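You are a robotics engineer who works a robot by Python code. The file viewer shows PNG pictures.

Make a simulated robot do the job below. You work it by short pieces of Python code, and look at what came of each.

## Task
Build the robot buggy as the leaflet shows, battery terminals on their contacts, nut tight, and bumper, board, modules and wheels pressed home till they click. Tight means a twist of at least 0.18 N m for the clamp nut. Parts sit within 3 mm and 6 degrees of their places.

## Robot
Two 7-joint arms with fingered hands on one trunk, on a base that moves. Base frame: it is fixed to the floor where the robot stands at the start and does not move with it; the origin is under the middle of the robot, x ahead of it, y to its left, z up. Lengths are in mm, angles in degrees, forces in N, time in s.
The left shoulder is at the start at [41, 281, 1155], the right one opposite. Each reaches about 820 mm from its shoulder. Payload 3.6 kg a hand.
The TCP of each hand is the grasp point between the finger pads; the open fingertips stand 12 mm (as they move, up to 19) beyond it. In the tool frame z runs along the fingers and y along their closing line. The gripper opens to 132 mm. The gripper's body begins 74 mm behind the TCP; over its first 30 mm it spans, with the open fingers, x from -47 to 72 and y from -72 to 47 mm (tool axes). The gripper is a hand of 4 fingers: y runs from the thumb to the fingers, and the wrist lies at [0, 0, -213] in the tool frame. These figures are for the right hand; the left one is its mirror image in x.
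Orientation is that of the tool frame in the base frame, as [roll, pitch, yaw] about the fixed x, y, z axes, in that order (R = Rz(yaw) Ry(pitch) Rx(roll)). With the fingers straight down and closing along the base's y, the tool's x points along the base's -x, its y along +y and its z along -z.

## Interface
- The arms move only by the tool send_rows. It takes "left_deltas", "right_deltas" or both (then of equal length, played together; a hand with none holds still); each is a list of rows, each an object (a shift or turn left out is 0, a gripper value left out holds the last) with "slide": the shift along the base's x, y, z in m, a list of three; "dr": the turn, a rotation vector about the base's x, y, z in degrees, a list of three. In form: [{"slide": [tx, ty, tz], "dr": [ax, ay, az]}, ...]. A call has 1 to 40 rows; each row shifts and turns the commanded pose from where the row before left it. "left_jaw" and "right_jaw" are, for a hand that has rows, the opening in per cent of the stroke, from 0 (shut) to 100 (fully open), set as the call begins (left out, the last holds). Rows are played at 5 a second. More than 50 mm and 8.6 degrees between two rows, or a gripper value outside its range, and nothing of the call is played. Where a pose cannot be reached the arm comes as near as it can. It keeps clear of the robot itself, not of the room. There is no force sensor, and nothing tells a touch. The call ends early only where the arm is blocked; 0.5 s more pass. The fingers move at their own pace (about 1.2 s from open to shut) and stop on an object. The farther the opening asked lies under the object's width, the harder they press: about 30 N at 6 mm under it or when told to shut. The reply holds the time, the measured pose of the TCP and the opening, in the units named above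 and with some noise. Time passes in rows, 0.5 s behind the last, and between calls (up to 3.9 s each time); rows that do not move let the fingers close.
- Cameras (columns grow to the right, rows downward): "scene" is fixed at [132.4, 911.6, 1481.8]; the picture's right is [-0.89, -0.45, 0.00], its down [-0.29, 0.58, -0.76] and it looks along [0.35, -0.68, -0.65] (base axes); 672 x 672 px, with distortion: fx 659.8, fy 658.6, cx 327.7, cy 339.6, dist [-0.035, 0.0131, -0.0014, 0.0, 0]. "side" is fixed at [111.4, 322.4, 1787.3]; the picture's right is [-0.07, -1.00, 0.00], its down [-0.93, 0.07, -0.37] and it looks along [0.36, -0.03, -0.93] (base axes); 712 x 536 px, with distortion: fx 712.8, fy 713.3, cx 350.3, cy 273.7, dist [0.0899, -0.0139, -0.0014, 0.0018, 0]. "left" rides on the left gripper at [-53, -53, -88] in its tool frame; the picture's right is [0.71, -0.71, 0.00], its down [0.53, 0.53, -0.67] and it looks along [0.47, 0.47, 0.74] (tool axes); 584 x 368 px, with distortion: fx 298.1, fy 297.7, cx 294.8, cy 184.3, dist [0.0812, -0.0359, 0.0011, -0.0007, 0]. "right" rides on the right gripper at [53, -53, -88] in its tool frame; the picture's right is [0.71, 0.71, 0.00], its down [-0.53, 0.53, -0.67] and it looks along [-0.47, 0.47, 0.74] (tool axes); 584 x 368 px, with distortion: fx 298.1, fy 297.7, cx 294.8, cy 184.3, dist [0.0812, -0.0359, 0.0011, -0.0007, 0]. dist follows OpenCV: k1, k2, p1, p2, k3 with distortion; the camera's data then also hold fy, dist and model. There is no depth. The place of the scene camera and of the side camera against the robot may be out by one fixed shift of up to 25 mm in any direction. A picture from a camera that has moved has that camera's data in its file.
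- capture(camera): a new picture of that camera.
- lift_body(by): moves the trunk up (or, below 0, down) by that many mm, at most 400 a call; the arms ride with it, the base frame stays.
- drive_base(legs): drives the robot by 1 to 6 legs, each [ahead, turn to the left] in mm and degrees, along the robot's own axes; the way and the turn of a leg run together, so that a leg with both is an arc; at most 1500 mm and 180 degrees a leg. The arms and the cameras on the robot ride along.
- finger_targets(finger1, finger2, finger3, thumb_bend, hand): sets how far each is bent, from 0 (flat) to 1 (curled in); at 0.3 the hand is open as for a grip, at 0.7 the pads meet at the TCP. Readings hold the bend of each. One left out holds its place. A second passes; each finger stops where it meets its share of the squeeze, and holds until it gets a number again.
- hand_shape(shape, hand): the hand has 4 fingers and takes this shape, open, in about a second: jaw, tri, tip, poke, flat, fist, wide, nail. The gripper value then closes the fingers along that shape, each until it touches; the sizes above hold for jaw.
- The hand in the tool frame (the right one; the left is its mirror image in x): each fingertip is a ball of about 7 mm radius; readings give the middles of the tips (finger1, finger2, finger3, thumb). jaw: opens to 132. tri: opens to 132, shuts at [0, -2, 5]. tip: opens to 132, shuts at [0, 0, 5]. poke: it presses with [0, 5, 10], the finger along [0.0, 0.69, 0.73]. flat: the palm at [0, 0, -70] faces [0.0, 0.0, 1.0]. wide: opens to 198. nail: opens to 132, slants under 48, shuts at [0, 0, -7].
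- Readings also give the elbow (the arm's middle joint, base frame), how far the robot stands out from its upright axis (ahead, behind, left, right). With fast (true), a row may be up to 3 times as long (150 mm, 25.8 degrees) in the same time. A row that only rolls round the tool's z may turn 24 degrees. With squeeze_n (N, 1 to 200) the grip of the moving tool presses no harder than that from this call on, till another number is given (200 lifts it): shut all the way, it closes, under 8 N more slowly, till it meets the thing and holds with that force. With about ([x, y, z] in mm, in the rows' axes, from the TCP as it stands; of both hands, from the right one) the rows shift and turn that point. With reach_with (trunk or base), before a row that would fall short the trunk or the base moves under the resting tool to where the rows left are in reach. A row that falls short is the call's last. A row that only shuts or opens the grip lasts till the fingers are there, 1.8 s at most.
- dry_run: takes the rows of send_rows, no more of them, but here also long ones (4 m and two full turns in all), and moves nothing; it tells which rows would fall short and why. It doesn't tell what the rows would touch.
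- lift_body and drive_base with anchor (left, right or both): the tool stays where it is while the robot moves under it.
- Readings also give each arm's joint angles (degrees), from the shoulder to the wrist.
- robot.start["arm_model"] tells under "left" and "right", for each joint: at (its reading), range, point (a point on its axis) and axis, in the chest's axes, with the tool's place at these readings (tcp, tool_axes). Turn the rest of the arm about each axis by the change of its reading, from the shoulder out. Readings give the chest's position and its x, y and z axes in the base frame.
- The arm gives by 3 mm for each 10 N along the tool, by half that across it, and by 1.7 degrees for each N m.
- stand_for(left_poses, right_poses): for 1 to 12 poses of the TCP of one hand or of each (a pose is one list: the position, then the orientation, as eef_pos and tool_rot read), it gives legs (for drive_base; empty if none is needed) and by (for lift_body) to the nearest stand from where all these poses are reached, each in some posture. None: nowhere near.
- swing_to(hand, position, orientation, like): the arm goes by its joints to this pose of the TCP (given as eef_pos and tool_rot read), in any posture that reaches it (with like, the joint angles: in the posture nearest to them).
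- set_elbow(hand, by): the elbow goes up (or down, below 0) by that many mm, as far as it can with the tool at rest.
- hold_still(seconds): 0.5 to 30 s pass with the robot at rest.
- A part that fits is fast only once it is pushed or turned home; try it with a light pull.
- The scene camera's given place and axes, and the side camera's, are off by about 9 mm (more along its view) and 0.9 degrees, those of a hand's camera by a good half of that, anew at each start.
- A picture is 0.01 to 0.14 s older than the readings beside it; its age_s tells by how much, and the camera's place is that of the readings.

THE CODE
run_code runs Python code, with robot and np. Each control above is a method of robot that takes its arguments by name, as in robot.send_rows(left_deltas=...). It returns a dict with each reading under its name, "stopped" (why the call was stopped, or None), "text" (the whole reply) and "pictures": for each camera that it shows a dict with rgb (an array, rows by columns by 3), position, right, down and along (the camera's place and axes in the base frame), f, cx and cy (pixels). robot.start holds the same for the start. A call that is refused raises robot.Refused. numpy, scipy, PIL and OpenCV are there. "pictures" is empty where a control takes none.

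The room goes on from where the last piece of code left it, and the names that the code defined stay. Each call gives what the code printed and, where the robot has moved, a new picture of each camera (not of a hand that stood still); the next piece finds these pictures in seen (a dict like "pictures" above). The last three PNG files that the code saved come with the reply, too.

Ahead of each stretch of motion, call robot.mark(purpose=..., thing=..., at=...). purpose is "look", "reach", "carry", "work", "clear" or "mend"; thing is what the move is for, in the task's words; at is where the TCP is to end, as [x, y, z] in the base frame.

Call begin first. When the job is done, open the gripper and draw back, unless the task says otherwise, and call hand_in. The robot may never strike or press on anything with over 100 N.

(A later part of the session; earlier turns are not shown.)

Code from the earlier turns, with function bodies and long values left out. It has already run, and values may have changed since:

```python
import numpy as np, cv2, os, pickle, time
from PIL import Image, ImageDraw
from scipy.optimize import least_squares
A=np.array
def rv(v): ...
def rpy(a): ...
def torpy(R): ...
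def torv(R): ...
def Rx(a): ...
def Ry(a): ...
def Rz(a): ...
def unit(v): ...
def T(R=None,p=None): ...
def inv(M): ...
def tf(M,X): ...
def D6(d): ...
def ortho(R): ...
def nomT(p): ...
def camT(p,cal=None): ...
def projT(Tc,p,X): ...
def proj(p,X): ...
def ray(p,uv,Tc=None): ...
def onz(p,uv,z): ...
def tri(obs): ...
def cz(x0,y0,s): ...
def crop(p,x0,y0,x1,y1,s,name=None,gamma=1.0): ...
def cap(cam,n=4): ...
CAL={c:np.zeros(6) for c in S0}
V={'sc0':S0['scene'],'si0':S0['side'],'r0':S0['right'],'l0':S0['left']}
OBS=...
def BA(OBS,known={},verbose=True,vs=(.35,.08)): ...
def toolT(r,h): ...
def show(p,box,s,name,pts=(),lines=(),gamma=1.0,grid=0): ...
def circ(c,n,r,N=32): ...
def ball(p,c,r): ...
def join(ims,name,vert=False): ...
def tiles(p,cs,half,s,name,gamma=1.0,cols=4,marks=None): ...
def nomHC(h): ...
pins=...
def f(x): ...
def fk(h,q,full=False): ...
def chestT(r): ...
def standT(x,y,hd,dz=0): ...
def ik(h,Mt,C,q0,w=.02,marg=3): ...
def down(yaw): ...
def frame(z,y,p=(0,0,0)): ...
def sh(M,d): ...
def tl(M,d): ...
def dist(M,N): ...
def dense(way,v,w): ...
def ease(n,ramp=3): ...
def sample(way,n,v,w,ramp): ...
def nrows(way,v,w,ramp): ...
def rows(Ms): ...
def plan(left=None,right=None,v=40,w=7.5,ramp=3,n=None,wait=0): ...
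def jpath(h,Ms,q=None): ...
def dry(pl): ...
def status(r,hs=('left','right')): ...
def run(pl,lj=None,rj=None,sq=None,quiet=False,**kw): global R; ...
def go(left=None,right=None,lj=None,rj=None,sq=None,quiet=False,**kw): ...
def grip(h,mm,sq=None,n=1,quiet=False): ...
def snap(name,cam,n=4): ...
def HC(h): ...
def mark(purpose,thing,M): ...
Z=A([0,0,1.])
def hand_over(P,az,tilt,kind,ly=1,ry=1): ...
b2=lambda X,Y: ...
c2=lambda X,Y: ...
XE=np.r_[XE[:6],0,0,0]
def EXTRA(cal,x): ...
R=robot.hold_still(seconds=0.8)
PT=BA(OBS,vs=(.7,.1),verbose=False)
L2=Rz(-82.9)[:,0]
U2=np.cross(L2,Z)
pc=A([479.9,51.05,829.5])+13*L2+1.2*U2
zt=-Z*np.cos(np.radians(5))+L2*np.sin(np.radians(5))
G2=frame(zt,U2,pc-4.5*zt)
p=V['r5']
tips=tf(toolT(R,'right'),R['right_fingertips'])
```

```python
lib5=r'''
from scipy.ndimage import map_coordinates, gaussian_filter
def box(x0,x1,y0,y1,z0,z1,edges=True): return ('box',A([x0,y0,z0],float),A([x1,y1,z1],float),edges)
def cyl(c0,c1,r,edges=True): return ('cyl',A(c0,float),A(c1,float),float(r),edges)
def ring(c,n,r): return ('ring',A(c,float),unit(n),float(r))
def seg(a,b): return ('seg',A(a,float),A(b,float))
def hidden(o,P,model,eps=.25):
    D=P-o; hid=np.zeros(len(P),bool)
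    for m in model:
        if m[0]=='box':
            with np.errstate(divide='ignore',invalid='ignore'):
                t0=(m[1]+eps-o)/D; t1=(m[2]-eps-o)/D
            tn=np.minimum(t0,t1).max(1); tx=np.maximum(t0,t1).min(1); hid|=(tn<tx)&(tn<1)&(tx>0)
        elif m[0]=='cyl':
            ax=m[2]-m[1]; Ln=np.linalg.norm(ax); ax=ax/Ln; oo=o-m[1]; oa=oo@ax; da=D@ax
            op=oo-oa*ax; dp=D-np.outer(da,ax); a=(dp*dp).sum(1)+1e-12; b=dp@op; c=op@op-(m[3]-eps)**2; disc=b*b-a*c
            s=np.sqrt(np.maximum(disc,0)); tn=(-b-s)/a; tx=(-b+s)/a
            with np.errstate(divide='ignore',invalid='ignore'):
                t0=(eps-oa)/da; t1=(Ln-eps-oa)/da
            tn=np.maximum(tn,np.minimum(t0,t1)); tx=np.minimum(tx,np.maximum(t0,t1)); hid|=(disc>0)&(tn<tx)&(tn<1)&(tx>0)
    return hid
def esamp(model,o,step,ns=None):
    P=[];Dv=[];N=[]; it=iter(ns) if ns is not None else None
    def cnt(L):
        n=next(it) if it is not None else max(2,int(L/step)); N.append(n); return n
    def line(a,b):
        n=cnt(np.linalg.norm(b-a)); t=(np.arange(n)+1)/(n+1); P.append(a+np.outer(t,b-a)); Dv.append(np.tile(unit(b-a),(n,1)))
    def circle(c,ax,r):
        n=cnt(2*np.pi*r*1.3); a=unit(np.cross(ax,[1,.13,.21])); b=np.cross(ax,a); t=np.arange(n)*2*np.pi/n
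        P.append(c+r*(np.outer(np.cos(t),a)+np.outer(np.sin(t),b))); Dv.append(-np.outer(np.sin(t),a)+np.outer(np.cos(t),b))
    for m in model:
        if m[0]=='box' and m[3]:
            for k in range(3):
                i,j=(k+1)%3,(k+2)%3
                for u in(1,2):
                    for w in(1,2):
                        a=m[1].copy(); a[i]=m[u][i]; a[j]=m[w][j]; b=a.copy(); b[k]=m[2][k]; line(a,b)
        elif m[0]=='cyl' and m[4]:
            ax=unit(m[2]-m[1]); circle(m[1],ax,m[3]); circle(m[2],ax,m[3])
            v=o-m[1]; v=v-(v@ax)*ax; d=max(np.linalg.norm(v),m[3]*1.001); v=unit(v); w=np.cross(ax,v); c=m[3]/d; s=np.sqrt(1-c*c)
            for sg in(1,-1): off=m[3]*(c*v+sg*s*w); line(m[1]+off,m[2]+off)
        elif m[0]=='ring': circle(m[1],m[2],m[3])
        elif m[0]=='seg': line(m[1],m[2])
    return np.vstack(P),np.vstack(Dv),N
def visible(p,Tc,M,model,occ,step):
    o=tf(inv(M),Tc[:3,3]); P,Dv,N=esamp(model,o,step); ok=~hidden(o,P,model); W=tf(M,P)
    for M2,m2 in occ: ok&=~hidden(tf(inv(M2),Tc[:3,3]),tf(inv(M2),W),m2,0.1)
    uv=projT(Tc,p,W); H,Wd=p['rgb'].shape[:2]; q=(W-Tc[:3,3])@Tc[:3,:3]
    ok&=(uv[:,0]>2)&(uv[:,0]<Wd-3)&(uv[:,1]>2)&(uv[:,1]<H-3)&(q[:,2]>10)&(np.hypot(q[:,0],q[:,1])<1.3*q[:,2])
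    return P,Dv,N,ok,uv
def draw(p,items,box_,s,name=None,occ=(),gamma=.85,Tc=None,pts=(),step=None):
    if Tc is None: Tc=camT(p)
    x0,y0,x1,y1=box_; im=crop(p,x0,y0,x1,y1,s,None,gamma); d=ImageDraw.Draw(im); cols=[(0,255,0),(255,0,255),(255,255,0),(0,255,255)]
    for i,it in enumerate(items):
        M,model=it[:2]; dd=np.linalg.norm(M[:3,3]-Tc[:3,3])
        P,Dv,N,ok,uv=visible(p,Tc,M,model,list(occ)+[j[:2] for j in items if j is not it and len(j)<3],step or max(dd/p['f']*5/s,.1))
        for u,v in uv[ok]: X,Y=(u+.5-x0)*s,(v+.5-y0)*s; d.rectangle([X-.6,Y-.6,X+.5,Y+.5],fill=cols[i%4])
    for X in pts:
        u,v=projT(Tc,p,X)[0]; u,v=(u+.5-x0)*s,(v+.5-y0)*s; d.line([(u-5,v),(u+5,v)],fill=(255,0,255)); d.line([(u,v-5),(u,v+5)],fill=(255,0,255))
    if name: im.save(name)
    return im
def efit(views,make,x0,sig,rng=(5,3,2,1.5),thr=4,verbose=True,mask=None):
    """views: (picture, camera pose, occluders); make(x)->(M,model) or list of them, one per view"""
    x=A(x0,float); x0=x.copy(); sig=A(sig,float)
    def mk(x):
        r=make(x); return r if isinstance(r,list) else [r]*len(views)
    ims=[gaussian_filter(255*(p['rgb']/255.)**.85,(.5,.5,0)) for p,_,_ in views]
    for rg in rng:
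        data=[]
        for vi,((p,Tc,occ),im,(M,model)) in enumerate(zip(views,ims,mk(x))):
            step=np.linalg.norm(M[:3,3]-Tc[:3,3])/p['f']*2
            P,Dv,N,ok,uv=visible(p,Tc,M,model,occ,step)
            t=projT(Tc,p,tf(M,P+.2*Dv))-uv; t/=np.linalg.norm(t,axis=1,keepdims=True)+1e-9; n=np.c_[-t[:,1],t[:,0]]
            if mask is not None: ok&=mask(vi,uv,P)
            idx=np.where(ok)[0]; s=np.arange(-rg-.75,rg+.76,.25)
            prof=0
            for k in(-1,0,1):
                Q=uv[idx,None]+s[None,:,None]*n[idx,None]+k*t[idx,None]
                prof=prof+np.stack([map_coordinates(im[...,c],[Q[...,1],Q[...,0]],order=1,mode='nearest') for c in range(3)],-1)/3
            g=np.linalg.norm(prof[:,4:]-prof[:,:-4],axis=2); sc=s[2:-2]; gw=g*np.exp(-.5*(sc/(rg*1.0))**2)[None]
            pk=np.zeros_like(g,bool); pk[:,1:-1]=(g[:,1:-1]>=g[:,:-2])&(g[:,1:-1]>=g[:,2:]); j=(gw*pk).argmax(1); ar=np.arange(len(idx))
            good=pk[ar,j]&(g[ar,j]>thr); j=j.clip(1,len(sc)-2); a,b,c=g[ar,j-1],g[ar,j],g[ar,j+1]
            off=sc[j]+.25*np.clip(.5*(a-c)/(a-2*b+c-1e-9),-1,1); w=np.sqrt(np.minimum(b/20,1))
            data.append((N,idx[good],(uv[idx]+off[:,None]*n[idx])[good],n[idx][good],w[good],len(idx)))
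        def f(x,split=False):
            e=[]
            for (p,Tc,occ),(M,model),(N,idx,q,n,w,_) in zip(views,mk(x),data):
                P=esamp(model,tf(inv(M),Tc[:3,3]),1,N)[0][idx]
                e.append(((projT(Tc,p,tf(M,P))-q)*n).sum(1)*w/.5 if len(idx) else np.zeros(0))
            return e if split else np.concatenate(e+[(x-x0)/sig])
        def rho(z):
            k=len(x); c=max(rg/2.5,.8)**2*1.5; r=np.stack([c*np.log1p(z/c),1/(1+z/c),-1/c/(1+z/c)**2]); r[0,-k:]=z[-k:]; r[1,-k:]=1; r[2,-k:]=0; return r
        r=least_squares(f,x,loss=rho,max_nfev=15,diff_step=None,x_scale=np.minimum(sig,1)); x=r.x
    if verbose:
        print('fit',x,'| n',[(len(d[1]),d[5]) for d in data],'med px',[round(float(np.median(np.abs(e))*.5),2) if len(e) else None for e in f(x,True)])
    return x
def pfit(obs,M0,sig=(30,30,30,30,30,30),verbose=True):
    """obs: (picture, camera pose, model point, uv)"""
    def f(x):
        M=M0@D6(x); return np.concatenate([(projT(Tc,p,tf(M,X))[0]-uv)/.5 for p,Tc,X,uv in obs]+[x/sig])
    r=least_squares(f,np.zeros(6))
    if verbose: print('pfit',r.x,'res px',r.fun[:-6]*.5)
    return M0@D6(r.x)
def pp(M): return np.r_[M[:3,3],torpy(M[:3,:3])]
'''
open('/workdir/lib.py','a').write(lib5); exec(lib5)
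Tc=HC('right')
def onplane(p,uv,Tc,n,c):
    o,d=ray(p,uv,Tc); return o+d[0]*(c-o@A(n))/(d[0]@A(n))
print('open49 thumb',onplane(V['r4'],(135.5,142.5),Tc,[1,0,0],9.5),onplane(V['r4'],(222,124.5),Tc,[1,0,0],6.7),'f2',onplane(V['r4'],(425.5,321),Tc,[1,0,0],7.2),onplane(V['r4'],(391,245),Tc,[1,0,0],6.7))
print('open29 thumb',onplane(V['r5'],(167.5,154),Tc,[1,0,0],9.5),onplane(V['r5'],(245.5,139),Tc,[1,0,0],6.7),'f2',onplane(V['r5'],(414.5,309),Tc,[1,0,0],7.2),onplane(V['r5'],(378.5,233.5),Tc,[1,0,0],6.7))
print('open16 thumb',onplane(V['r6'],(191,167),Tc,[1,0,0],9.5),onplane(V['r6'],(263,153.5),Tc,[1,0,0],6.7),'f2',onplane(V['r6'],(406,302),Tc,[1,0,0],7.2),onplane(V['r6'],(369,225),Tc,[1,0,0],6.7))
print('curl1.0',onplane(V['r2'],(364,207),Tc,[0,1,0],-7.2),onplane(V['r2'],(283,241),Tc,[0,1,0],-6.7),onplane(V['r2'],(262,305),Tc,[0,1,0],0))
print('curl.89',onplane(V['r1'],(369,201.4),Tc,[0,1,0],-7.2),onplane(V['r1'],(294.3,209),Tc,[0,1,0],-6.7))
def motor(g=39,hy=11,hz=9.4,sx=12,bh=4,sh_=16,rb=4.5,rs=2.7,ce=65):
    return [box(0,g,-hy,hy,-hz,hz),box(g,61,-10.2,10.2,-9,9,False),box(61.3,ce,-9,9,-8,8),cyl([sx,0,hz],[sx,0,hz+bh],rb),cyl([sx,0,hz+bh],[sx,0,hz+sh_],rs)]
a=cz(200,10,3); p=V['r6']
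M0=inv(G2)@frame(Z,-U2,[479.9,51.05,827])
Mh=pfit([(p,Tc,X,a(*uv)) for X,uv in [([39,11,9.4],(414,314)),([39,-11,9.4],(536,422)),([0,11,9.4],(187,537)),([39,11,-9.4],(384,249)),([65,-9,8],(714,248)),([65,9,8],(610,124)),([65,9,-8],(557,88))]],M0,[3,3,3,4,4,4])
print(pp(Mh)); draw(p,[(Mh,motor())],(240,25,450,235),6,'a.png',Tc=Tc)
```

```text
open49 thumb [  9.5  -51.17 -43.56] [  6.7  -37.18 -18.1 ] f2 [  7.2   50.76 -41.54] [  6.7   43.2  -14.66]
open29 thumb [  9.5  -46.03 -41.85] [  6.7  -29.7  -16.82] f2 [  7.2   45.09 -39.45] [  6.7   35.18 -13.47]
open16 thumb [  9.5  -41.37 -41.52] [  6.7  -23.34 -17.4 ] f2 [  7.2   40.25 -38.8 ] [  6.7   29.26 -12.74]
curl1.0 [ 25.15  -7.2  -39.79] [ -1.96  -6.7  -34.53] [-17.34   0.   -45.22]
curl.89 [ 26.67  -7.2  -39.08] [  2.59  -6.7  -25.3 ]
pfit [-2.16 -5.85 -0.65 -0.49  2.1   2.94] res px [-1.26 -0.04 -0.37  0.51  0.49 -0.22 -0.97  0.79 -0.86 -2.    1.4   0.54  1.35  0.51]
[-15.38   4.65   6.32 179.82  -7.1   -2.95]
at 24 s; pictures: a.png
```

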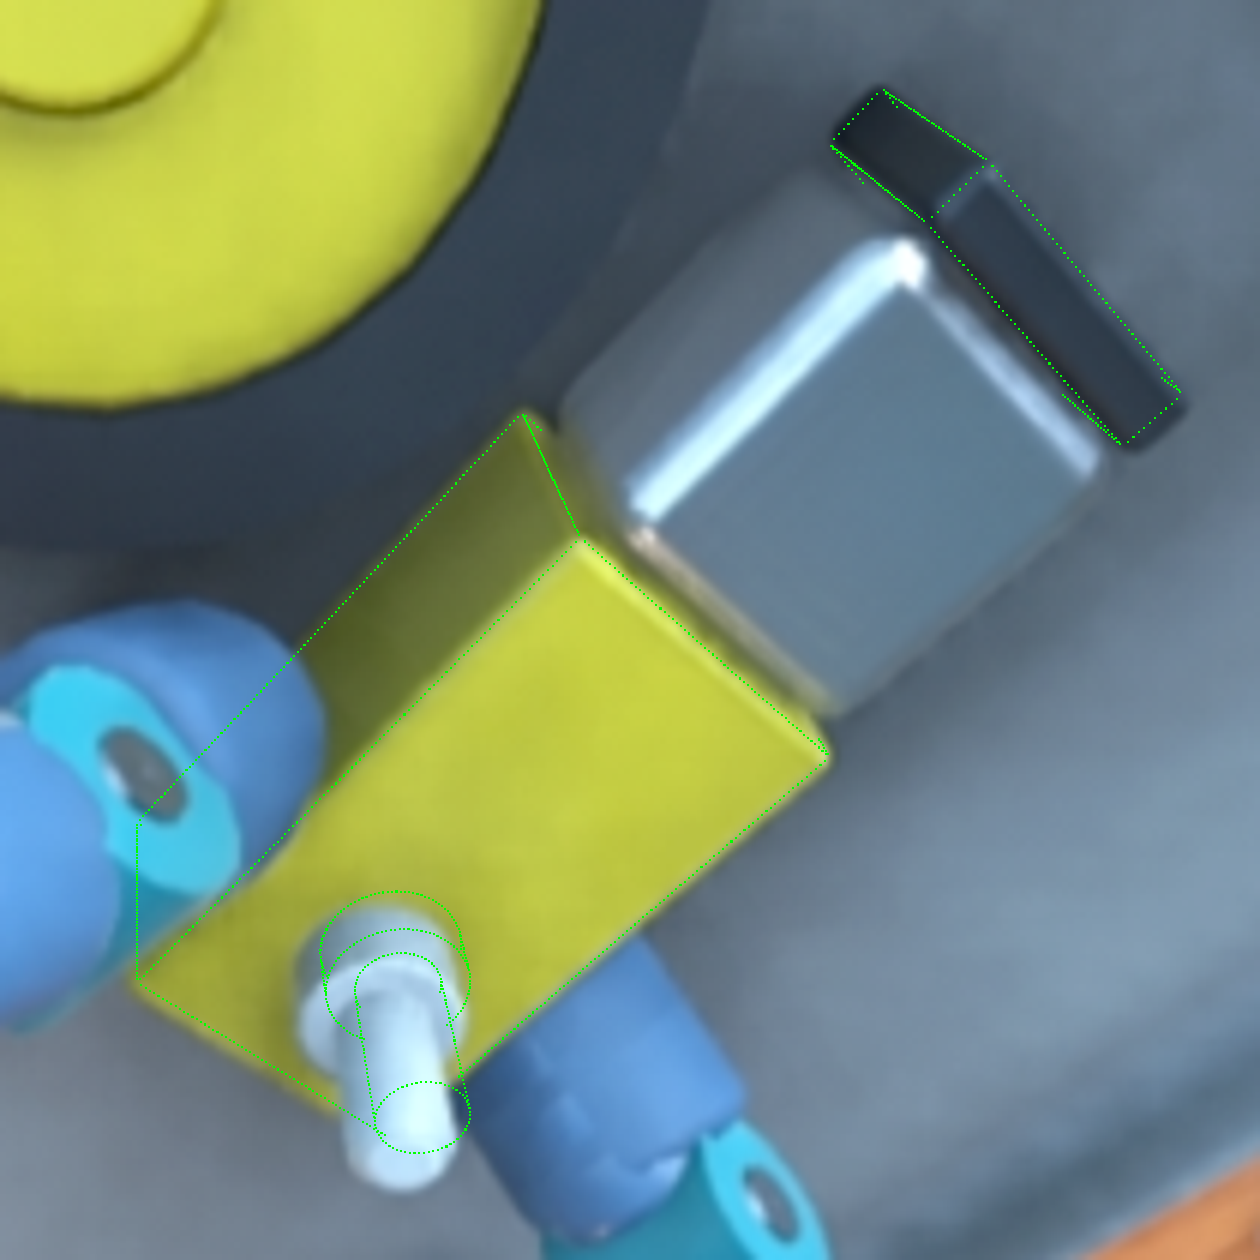

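```python
def peek(v,keys,half=12,s=10,name=None,cols=6,gamma=.8):
    p=V[v]; cs=[proj(p,PT[k])[0] for k in keys]; o=tiles(p,cs,half,s,None,gamma,cols); d=ImageDraw.Draw(o); n=2*half*s
    for i,k in enumerate(keys): d.text(((i%cols)*n+3,(i//cols)*n+15),f'{v} {k}',fill=(255,255,0))
    PK[v]=(keys,[A([int(round(u))-half,int(round(w))-half]) for u,w in cs],s,n,cols)
    if name: o.save(name)
    return o
def take(v,d,dy=0):
    keys,org,s,n,cols=PK[v]
    for k,(X,Y) in d.items():
        i=keys.index(k); OBS.setdefault(k,{})[v]=org[i]+A([X-(i%cols)*n,Y-dy-(i//cols)*n])/s-.5
PK={}
join([peek('r5',['bar','barA','barB','barD','barC','bB']),peek('r7',['bar','barA','barD','barC','bB','bC']),peek('r6',['w2','bC','n2e','n2f','n2d','n2a'])],'a.png',True)
```

```text
at 24 s; pictures: a.png
```

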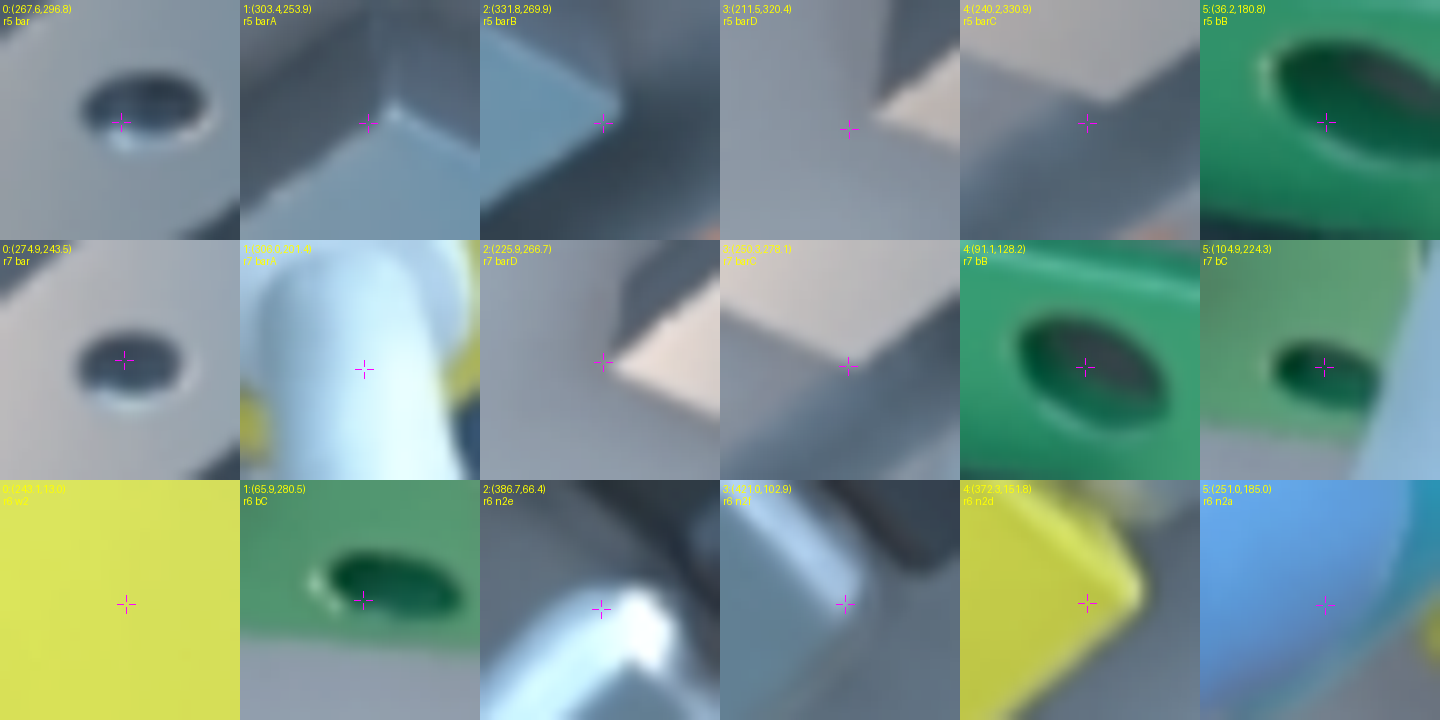

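```python
take('r5',{'bar':(145,110),'barA':(393,108),'barB':(628,105),'barD':(872,118),'barC':(1110,104),'bB':(1362,104)})
take('r7',{'bar':(130,369),'barD':(612,362),'barC':(853,368),'bB':(1090,373),'bC':(1330,377)},240)
take('r6',{'bC':(392,588)},480)
pins_all={h:list(v) for h,v in pins.items()}
for h in pins: pins[h]=[q for q in pins_all[h] if q[0]!=(0,-1)]
for k in ['m2s','m2a','m2b','m2c','m2d','m2e','m2f']: OBS.pop(k,None)
PT=BA(OBS,vs=(.6,.1),verbose=False); print(CAL,XE); Tc=HC('right'); print(Tc[:3,3],HC('left')[:3,3])
for k in ['n2a','n2d','barA','barB','barC','barD','bar','bB','bC','w2','chFR']: print(k,PT[k],{v:round(float(np.linalg.norm(proj(V[v],PT[k])[0]-uv)),1) for v,uv in OBS[k].items()})
print('open29 thumb',onplane(V['r5'],(245.5,139),Tc,[1,0,0],XE[2]),'f2',onplane(V['r5'],(378.5,233.5),Tc,[1,0,0],XE[2]))
print('open16 thumb',onplane(V['r6'],(263,153.5),Tc,[1,0,0],XE[2]),'f2',onplane(V['r6'],(369,225),Tc,[1,0,0],XE[2]))
print('open132 thumb',onplane(V['r0'],(95,34),Tc,[1,0,0],XE[2]))
```

```text
{'scene': array([-10.19,   6.98,  -3.85,  -0.1 ,   0.48,   0.43]), 'side': array([ 3.13, -2.05,  8.36, -0.38, -0.31,  0.62]), 'right': array([-3.51,  1.08,  2.6 , -0.54,  0.33,  0.19]), 'left': array([ 5.23, -1.69, -8.93, -0.18,  0.14,  0.36])} [ 67.29 -20.17   6.81  57.48 -46.03   7.15  -2.54   1.64  -0.31]
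[ 48.72 -53.68 -86.79] [-54.41 -61.81 -93.52]
n2a [490.65  52.12 836.69] {'r4': 0.1, 'sc4': 0.3}
n2d [474.14  10.37 836.8 ] {'r4': 0.2, 'si4': 0.8, 'sc4': 0.4}
barA [434.08  69.44 826.21] {'sc3': 0.6, 'si3': 0.3, 'r0': 0.3, 'r4': 0.2, 'r5': 0.0}
barB [412.7   66.03 826.26] {'sc3': 0.3, 'si3': 0.2, 'r0': 0.3, 'r4': 0.1, 'r5': 0.1}
barC [399.93 147.08 826.4 ] {'sc3': 0.1, 'si3': 0.3, 'r0': 0.3, 'r4': 0.3, 'r5': 0.3, 'r7': 0.1}
barD [421.55 150.48 826.08] {'sc3': 0.2, 'si3': 0.5, 'r0': 0.8, 'r4': 0.3, 'r5': 0.3, 'r7': 0.5}
bar [417.45 108.16 826.79] {'si0': 0.1, 'sc0': 0.2, 'r0': 0.1, 'r4': 0.2, 'r5': 0.1, 'r7': 0.3}
bB [537.97 120.   822.75] {'si0': 0.3, 'sc0': 0.3, 'r0': 0.2, 'r4': 0.2, 'r5': 0.0, 'r7': 0.1}
bC [497.98 174.68 822.66] {'si0': 0.2, 'sc0': 0.1, 'r0': 0.1, 'r7': 0.1, 'r6': 0.1}
w2 [532.07  15.1  839.03] {'si0': 0.3, 'sc0': 0.2, 'r0': 0.3}
chFR [448.75 448.09 830.62] {'sc0': 0.3, 'r0': 0.5, 'r2': 0.4, 'si2': 0.7}
open29 thumb [  6.81 -30.17 -17.75] f2 [  6.81  34.69 -14.41]
open16 thumb [  6.81 -23.8  -18.33] f2 [  6.81  28.78 -13.68]
open132 thumb [  6.81 -67.79 -20.32]
at 24 s; pictures: none, as the robot has not moved
```

```python
a=cz(200,10,3)
W=onz(V['r6'],[a(414,314),a(536,422),a(187,537)],836.7); print(W, tf(inv(toolT(V['r6']['R'],'right')),W))
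# (hand, view, side normal, distal pin uv, tip reading)
TIPS=[('right','r0',(0,-1,0),(519.8,35),(71.9,0,4.9)),('right','r0',(1,0,0),(427.3,280.5),(0,71.5,4.9)),('right','r0',(0,-1,0),(175.8,279.5),(-71.9,0,5.5)),('right','r0',(1,0,0),(95,34),(0,-73.3,5.2)),
('right','r2',(0,-1,0),(283,241),(-16.8,0,-39.2)),('right','r4',(1,0,0),(222,124.5),(0,-30.6,5.2)),('right','r4',(1,0,0),(391,245),(0,29.8,4.5)),
('right','r5',(1,0,0),(245.5,139),(0,-21.7,4.9)),('right','r5',(1,0,0),(378.5,233.5),(0,22.2,5.5)),('right','r6',(1,0,0),(263,153.5),(0,-13.8,5.4)),('right','r6',(1,0,0),(369,225),(0,15.5,4.1)),
('left','l0',(0,-1,0),(93.4,73.9),(-72.8,0,4.9)),('left','l0',(-1,0,0),(446,71.7),(0,-73,4.3)),('left','l0',(-1,0,0),(167.8,280.5),(0,73.3,4.8))]
RAYS=[ray(V[v],uv,np.eye(4))[1][0] for h,v,n,uv,t in TIPS]
def tipd(cal,w):
    out=[]
    for (h,v,n,uv,t),d in zip(TIPS,RAYS):
        Tc=nomHC(h)@D6(cal[h]); o=Tc[:3,3]; d=Tc[:3,:3]@d; n=A(n); X=o+d*(w-o@n)/(d@n)-w*n; out.append(np.linalg.norm(X-t))
    return A(out)
print(tipd(CAL,XE[2]))
_E2=EXTRA
def EXTRA(cal,x):
    d=tipd(cal,x[2]); return np.r_[_E2(cal,x),(d-d.mean())/.7]
PT=BA(OBS,vs=(.6,.1),verbose=False); print(CAL,XE); Tc=HC('right'); print(Tc[:3,3],HC('left')[:3,3]); print(tipd(CAL,XE[2]))
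for k in ['n2d','bar','bB','w2','chFR','stud']: print(k,PT[k])
W=onz(V['r6'],[a(414,314),a(536,422),a(187,537)],PT['n2d'][2]); print(tf(inv(toolT(V['r6']['R'],'right')),W))
p=V['r6']; tips=tf(toolT(p['R'],'right'),p['R']['right_fingertips'])
i1=show(p,(200,90,420,260),4,None,lines=[ball(p,t,7) for t in tips[[1,3]]])
p=V['sc5']; tips=tf(toolT(p['R'],'right'),p['R']['right_fingertips'])
join([i1,show(p,(345,240,425,320),8,None,lines=[ball(p,t,7) for t in tips])],'a.png')
```

```text
[[493.83  12.97 836.7 ]
 [473.09   9.42 836.7 ]
 [486.76  51.53 836.7 ]] [[ 26.26 -10.57  -0.88]
 [ 27.29  10.45  -0.75]
 [-12.73  -8.18  -4.22]]
[25.36 25.99 25.27 26.11 15.11 25.23 23.89 24.18 23.51 25.75 22.19 25.96 24.54 25.54]
{'scene': array([-9.83, 12.22,  0.31, -0.05,  0.46,  0.42]), 'side': array([ 3.34,  0.43, 14.17, -0.36, -0.29,  0.59]), 'right': array([-3.28, -3.52,  7.05, -0.53,  0.27,  0.17]), 'left': array([ 5.46, -6.15, -5.04, -0.16,  0.15,  0.47])} [ 67.88 -13.19   6.64  57.92 -39.48   7.22  -2.07   1.06  -0.23]
[ 49.2  -53.83 -80.4 ] [-54.76 -62.48 -87.64]
[18.42 18.52 18.29 18.88 18.22 18.28 18.89 17.42 18.37 19.08 17.55 18.78 18.01 18.52]
n2d [474.46   9.67 830.51]
bar [417.76 107.46 820.4 ]
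bB [538.3  119.35 816.39]
w2 [532.41  14.45 832.81]
chFR [448.93 447.51 823.93]
stud [466.24 582.24 863.87]
[[ 26.69 -10.86   5.37]
 [ 27.71  10.1    5.49]
 [-12.26  -8.48   2.03]]
at 24 s; pictures: a.png
```

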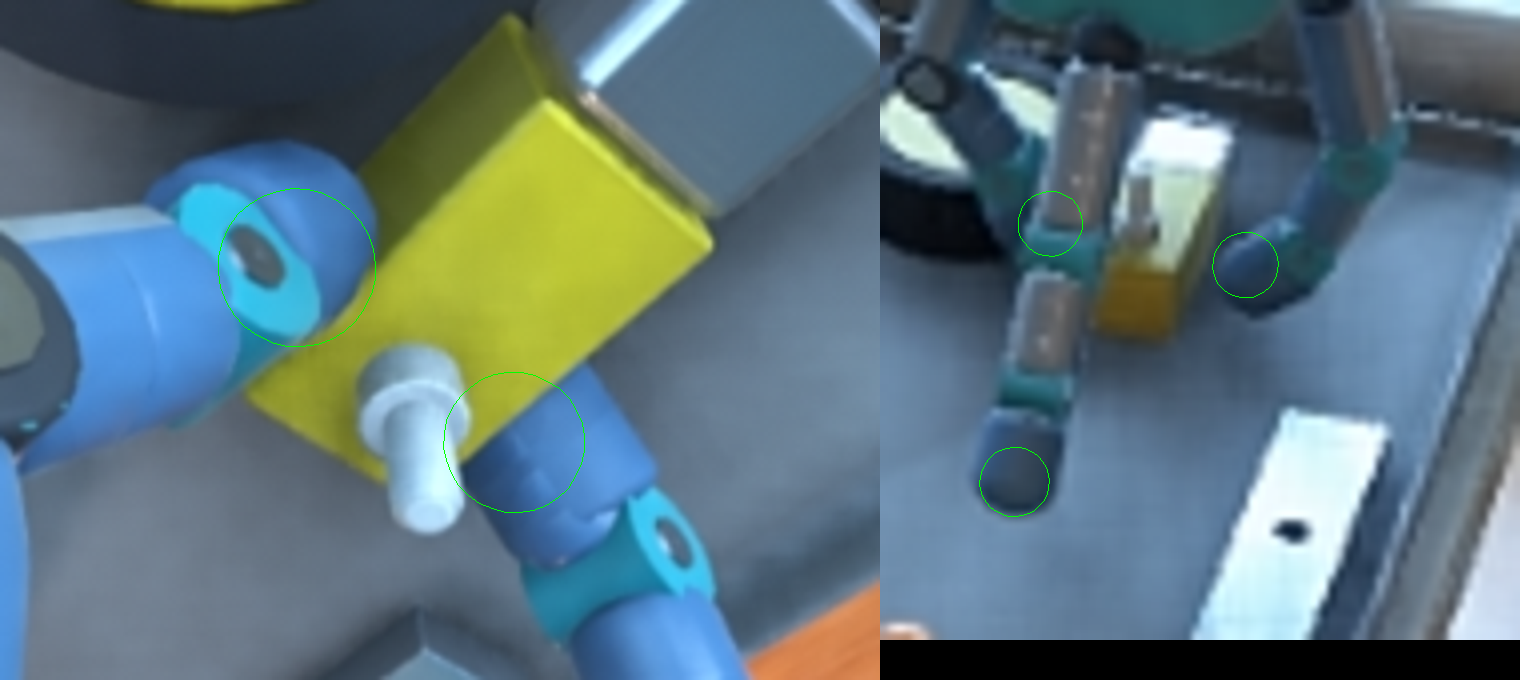

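```python
def fingers(r,h):
    """rough finger solids in the tool frame, as occluders"""
    out=[]
    for t,ax in zip(r[h+'_fingertips'],[(1 if h=='right' else -1,0),(0,1),(-1 if h=='right' else 1,0),(0,-1)]):
        e=A([ax[0],ax[1],0.]); rr=A(t)@e; tip=A(t,float)
        if t[2]<-15: dj=tip+15*e+A([0,0,8.]); mj=26*e+A([0,0,-33.])
        else:
            k=np.clip((rr-10)/62,0,1.4); dj=tip+e*(12-17*k)+A([0,0,-13-5*min(k,1)]); mj=e*(38+21*k)+A([0,0,-34-6*k*k])
        b=32*e+A([0,0,-80.]); u=unit(tip-dj)
        out+=[cyl(dj,tip+7*u,9.5),cyl(mj,dj,9),cyl(b,mj+8*unit(mj-b),11)]
    return out
def hview(v,frame_='tool'):
    p=V[v]; h=p['cam']; return (p,HC(h),[(np.eye(4),fingers(p['R'],h))])
T6=toolT(V['r6']['R'],'right'); ztop=PT['n2d'][2]
Wc=onz(V['r6'],[a(414,314),a(536,422),a(187,537)],ztop); yw=np.degrees(np.arctan2(*(Wc[0]-Wc[2])[1::-1]))
M0=T(Rz(yw),(Wc[0]+Wc[1])/2-39*Rz(yw)[:,0])
Tw=camT(V['r6'])@inv(HC('right'))
def mk(x): return (inv(Tw)@M0@T(Rz(x[2]),[x[0],x[1],-x[5]]),motor(*x[3:]))
x=efit([hview('r6')],mk,[0,0,0,39,10.6,9.4,10,5,19,5,3,65],[2,2,2,1,1,1,2,2,3,1,1,1])
Mh,MOT=mk(x); MP=x[3:]; print(pp(Mh))
draw(V['r6'],[(Mh,MOT)],(240,25,450,235),5,'a.png',Tc=HC('right'),occ=hview('r6')[2])
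```

```text
fit [-1.16 -0.39  0.58 40.21 11.03  9.12 11.73  5.81 19.13  4.96  2.97 64.65] | n [(398, 436)] med px [0.36]
[ -14.73    3.04   10.3  -179.71   -4.76   -4.03]
at 24 s; pictures: a.png
```

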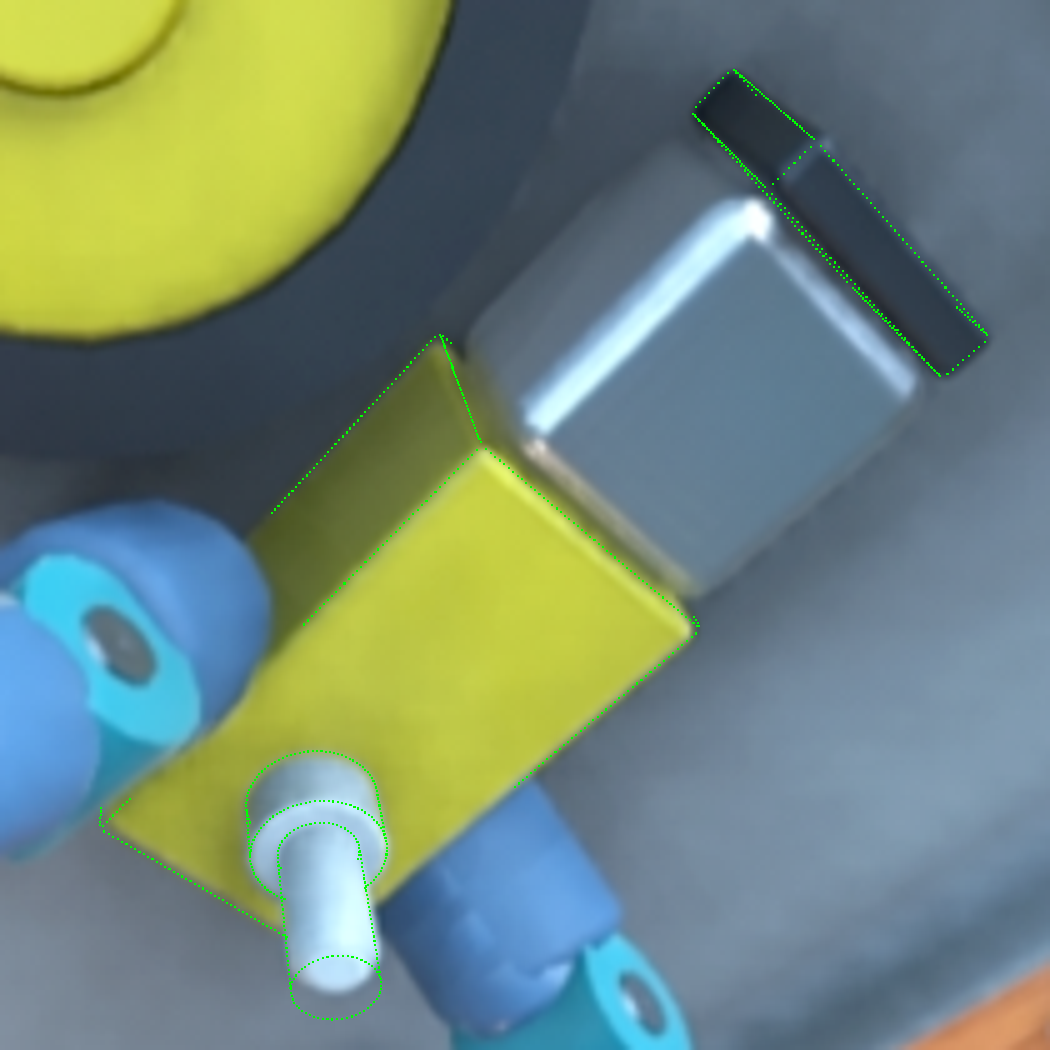

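```python
MOT=motor(40,11,9.2,11.7,5.7,18,5,3,64.8)
def motor_pose(P,az,tilt,kind):
    a=Rz(az)[:,0]; S=np.sin(np.radians(tilt))*a+np.cos(np.radians(tilt))*Z; U=-np.cos(np.radians(tilt))*a+np.sin(np.radians(tilt))*Z
    L=np.cross(S,U) if kind=='L' else np.cross(U,S)
    return T(np.stack([L,np.cross(S,L),S],1),A(P)-32*L)
MW=motor_pose([440,400,945],-82,52,'L')
GL=frame([0,1,0],[0,0,-1],[52,-8.5,0])   # left tool in the motor's frame
HR=MW@inv(Mh); HL=MW@GL
pl=plan(left=[sh(tl(HL,[0,0,-130]),[-20,60,0]),tl(HL,[0,0,-42])],right=[sh(G2,[-5,60,90]),HR],v=36,w=7)
print(len(pl['left']),dry(pl)); print(jpath('left',pl['left'])[::4].round(0)); print(jpath('right',pl['right'])[::4].round(0))
print(A([np.r_[a_[:3,3],b_[:3,3]] for a_,b_ in zip(pl['left'],pl['right'])])[::2].round(0))
```

```text
21 every row is in reach
left fingertips at the last pose, as now bent (base frame): [[489.0, 435.0, 982.0], [408.0, 481.0, 937.0], [344.0, 414.0, 982.0], [425.0, 368.0, 1027.0]]
right fingertips at the last pose, as now bent (base frame): [[378.0, 379.0, 957.0], [458.0, 405.0, 958.0], [533.0, 407.0, 939.0], [459.0, 387.0, 935.0]]
[[  47.   90.  -13.  126.  -67.  111.  -36.    0.]
 [  54.   79.  -18.  127.  -67.  107.  -26.    0.]
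 [  59.   65.  -25.  126.  -72.   98.  -16.    0.]
 [  60.   51.  -31.  123.  -82.   87.  -11.    0.]
 [  61.   37.  -41.  117.  -95.   80.   -8.    0.]
 [  63.   28.  -48.  110. -103.   76.   -7.    0.]]
[[  47.   83.  -57.  112.   81.  -81. -138.    0.]
 [  56.   78.  -54.  116.   87.  -91. -126.    0.]
 [  59.   67.  -53.  106.  100.  -93. -104.    0.]
 [  58.   60.  -52.  101.  109.  -85.  -82.    0.]
 [  55.   55.  -50.  103.  112.  -70.  -58.    0.]
 [  53.   52.  -51.  106.  108.  -56.  -40.    0.]]
[[ 281.  830. 1097.  480.   41.  869.]
 [ 288.  811. 1094.  478.   62.  889.]
 [ 305.  766. 1087.  475.  107.  924.]
 [ 323.  718. 1080.  473.  146.  928.]
 [ 340.  670. 1073.  471.  185.  932.]
 [ 358.  623. 1066.  468.  223.  935.]
 [ 376.  575. 1059.  466.  262.  939.]
 [ 391.  529. 1045.  464.  301.  942.]
 [ 402.  486. 1020.  462.  340.  946.]
 [ 412.  445.  995.  460.  377.  949.]
 [ 416.  428.  985.  459.  392.  950.]]
at 24 s; pictures: scene, side
```

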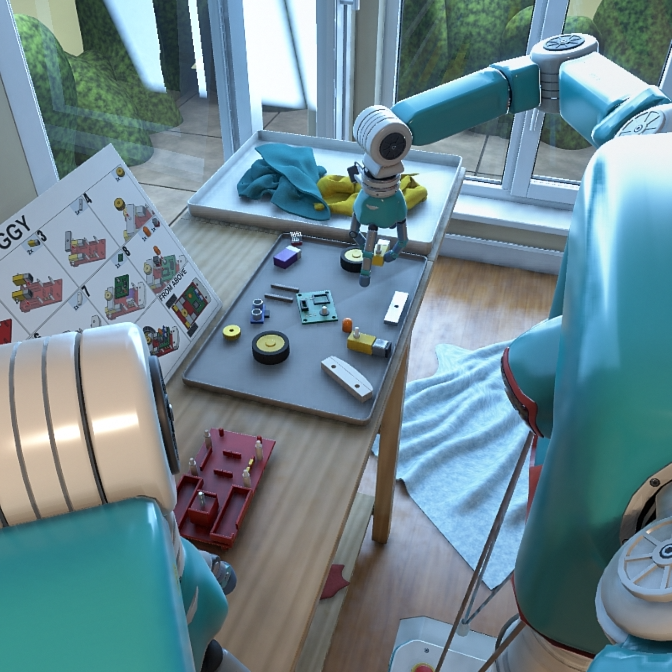

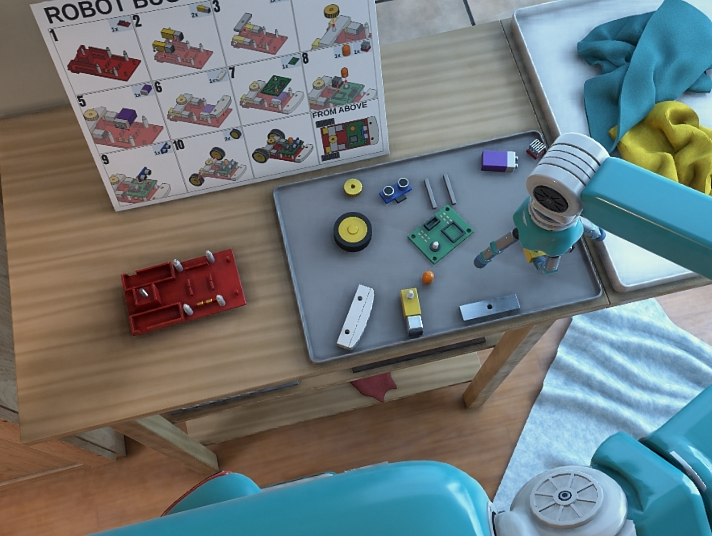

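```python
mark('carry','motor, handed to the left hand to stand it on its side',HR)
R=robot.hand_shape(shape='tip',hand='left')
run(pl,lj=44)
snap('l8','left');snap('r8','right');snap('si8','side');snap('sc8','scene')
Tr=toolT(R,'right');Tl=toolT(R,'left')
join([draw(V['l8'],[(Tr@Mh,MOT)],(0,0,584,368),2.4),draw(V['r8'],[(Tr@Mh,MOT)],(0,0,584,368),2.4)],'a.png',True)
```

```text
left pos [416.4 426.3 983.8] err [ 0.53 -1.7  -0.99] [-0.09 -0.11 -0.2 ] open 43.9 tip q [ 68.  32. -53. 111. -99.  70.  -5.]
   tips [[-95.3, -0.4, -9.0], [-0.2, 28.8, 4.9], [95.8, -0.1, -9.0], [0.1, -28.8, 5.2]] bend [0.05, 0.57, 0.05, 0.57]
right pos [460.1 391.8 948.8] err [ 0.84 -0.48 -1.65] [ 0.02 -0.09  0.2 ] open 16.0 tip q [ 54.  53. -51. 107. 109. -56. -40.]
   tips [[79.4, -0.6, 3.2], [0.0, 15.5, 4.1], [-75.0, 0.0, 4.0], [0.0, -13.8, 5.4]] bend [0.24, 0.65, 0.28, 0.65]
t 30.3 stopped None chest z 1145.8
at 30 s; pictures: scene, right, left, side, a.png
```

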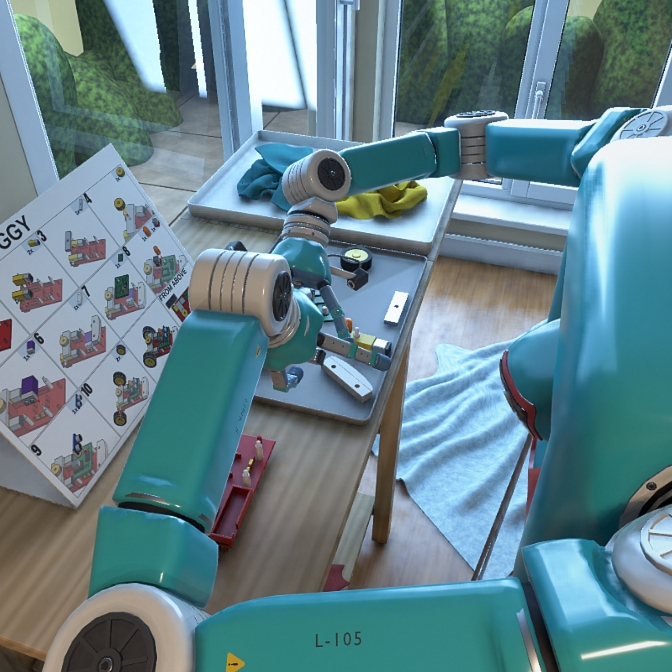

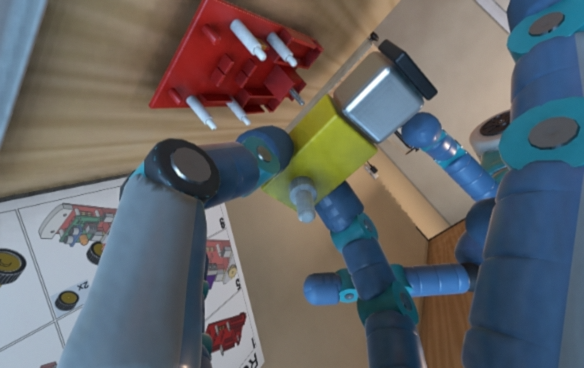

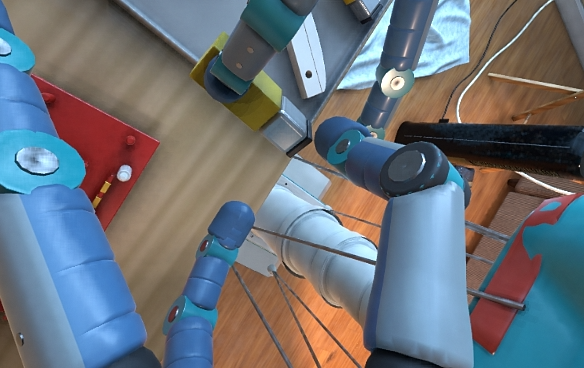

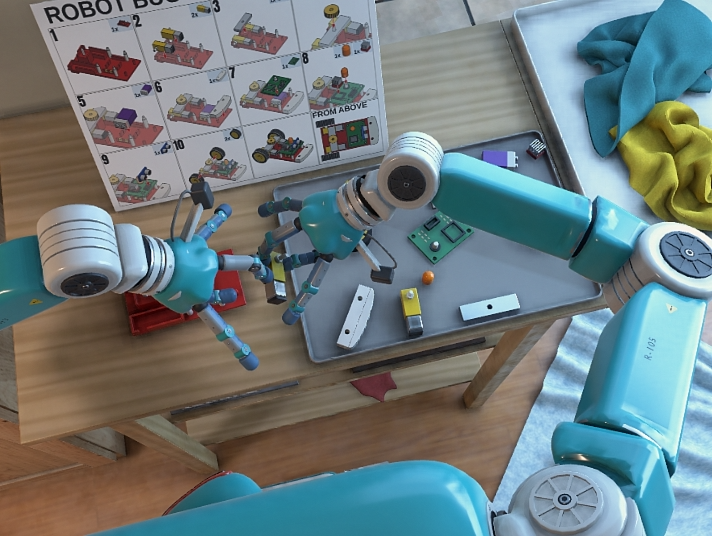

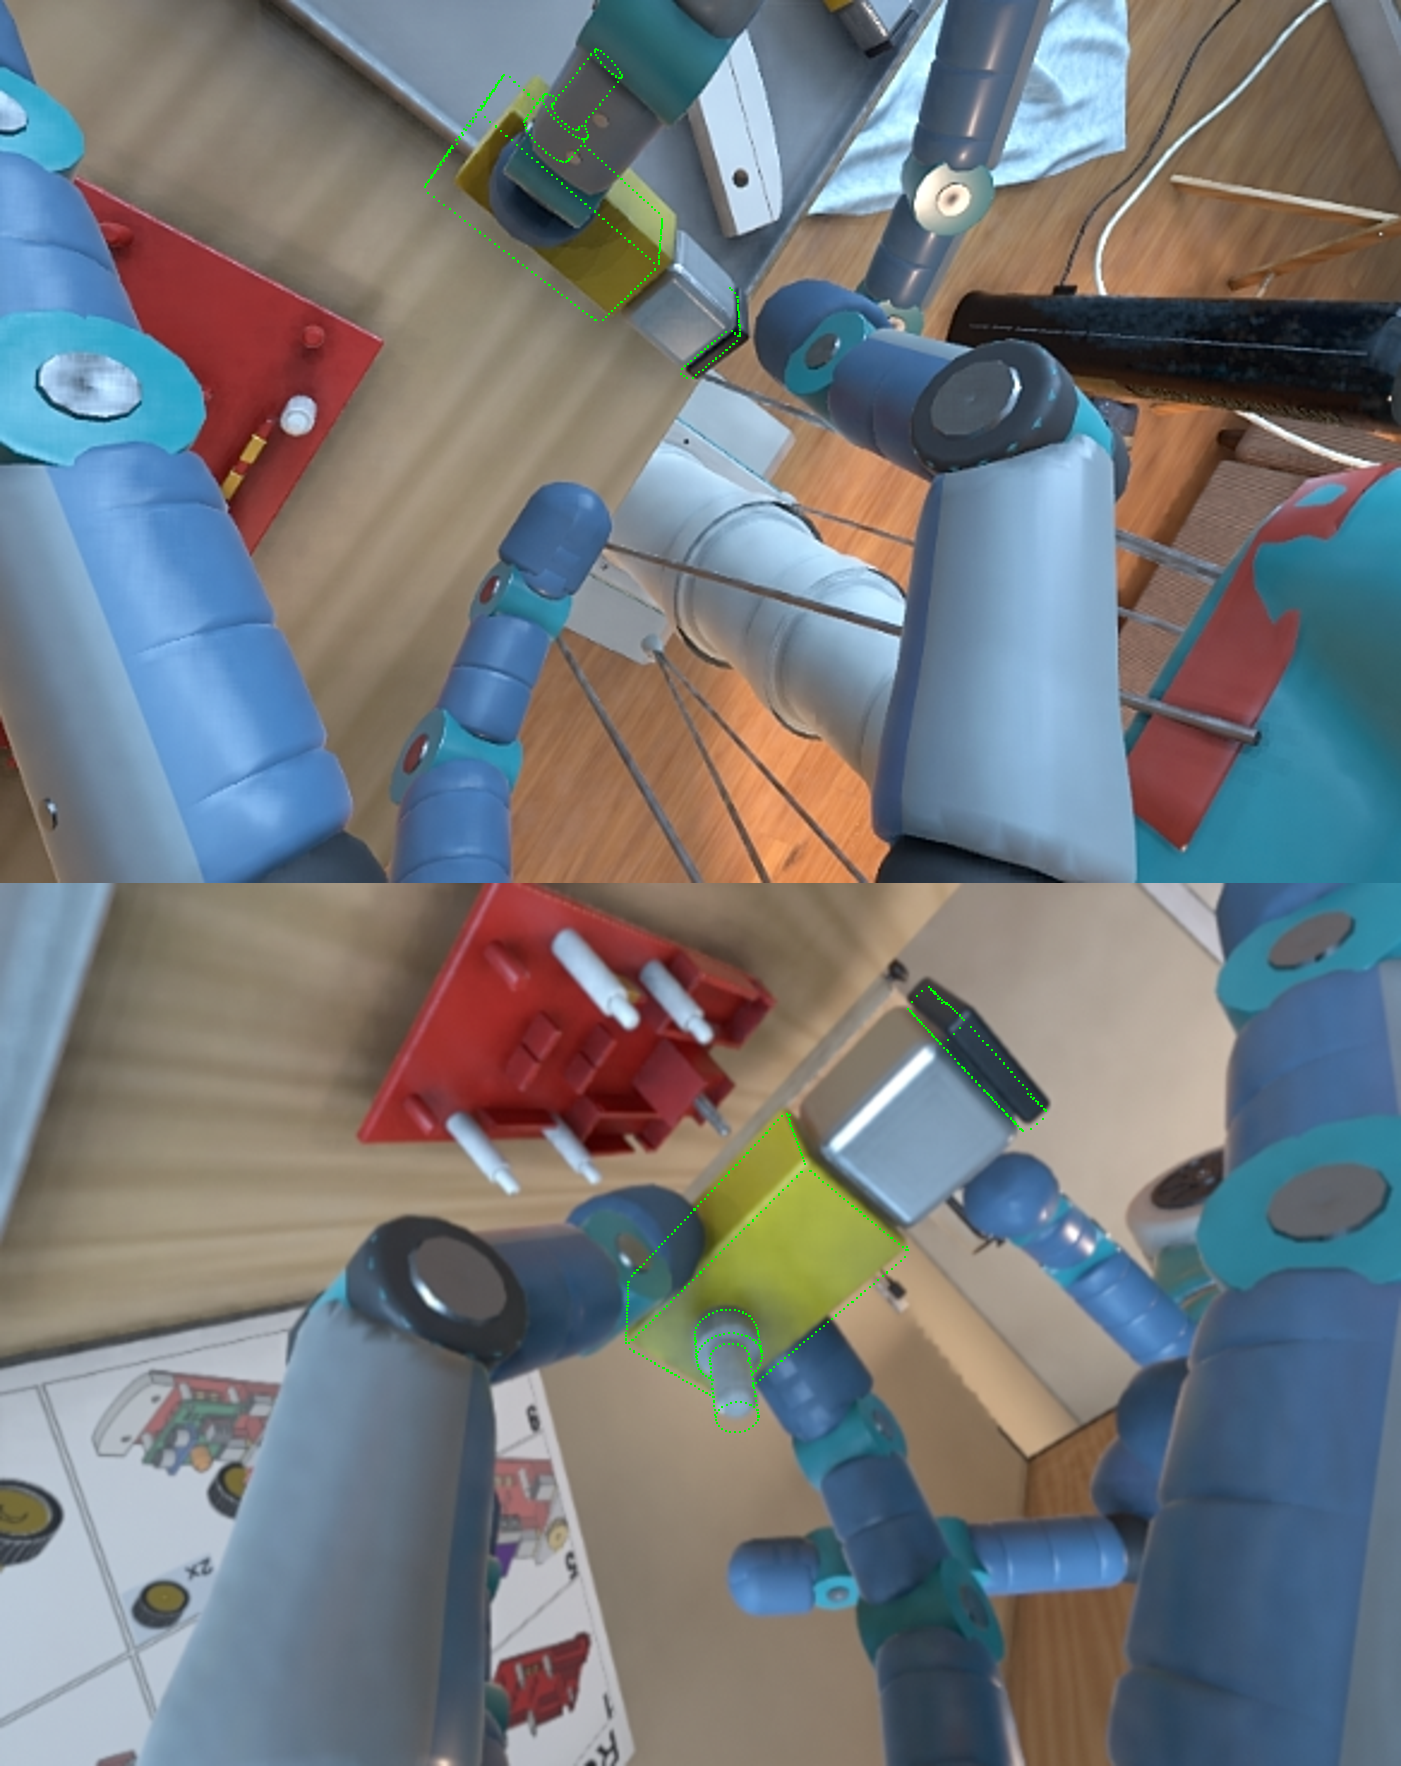

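```python
join([peek('r8',['chFL','sFR','sRR','sFL','sRL','stud']),peek('l8',['chFR','sFR','pegR','pegL','bump2','bump1'])],'a.png',True)
join([crop(V['l8'],180,20,330,170,6,gamma=.7),crop(V['si8'],250,235,310,315,8,gamma=.7)],'b.png')
crop(V['r8'],250,30,450,230,5,'c.png',gamma=.7)
```

```text
at 30 s; pictures: a.png, b.png, c.png
```

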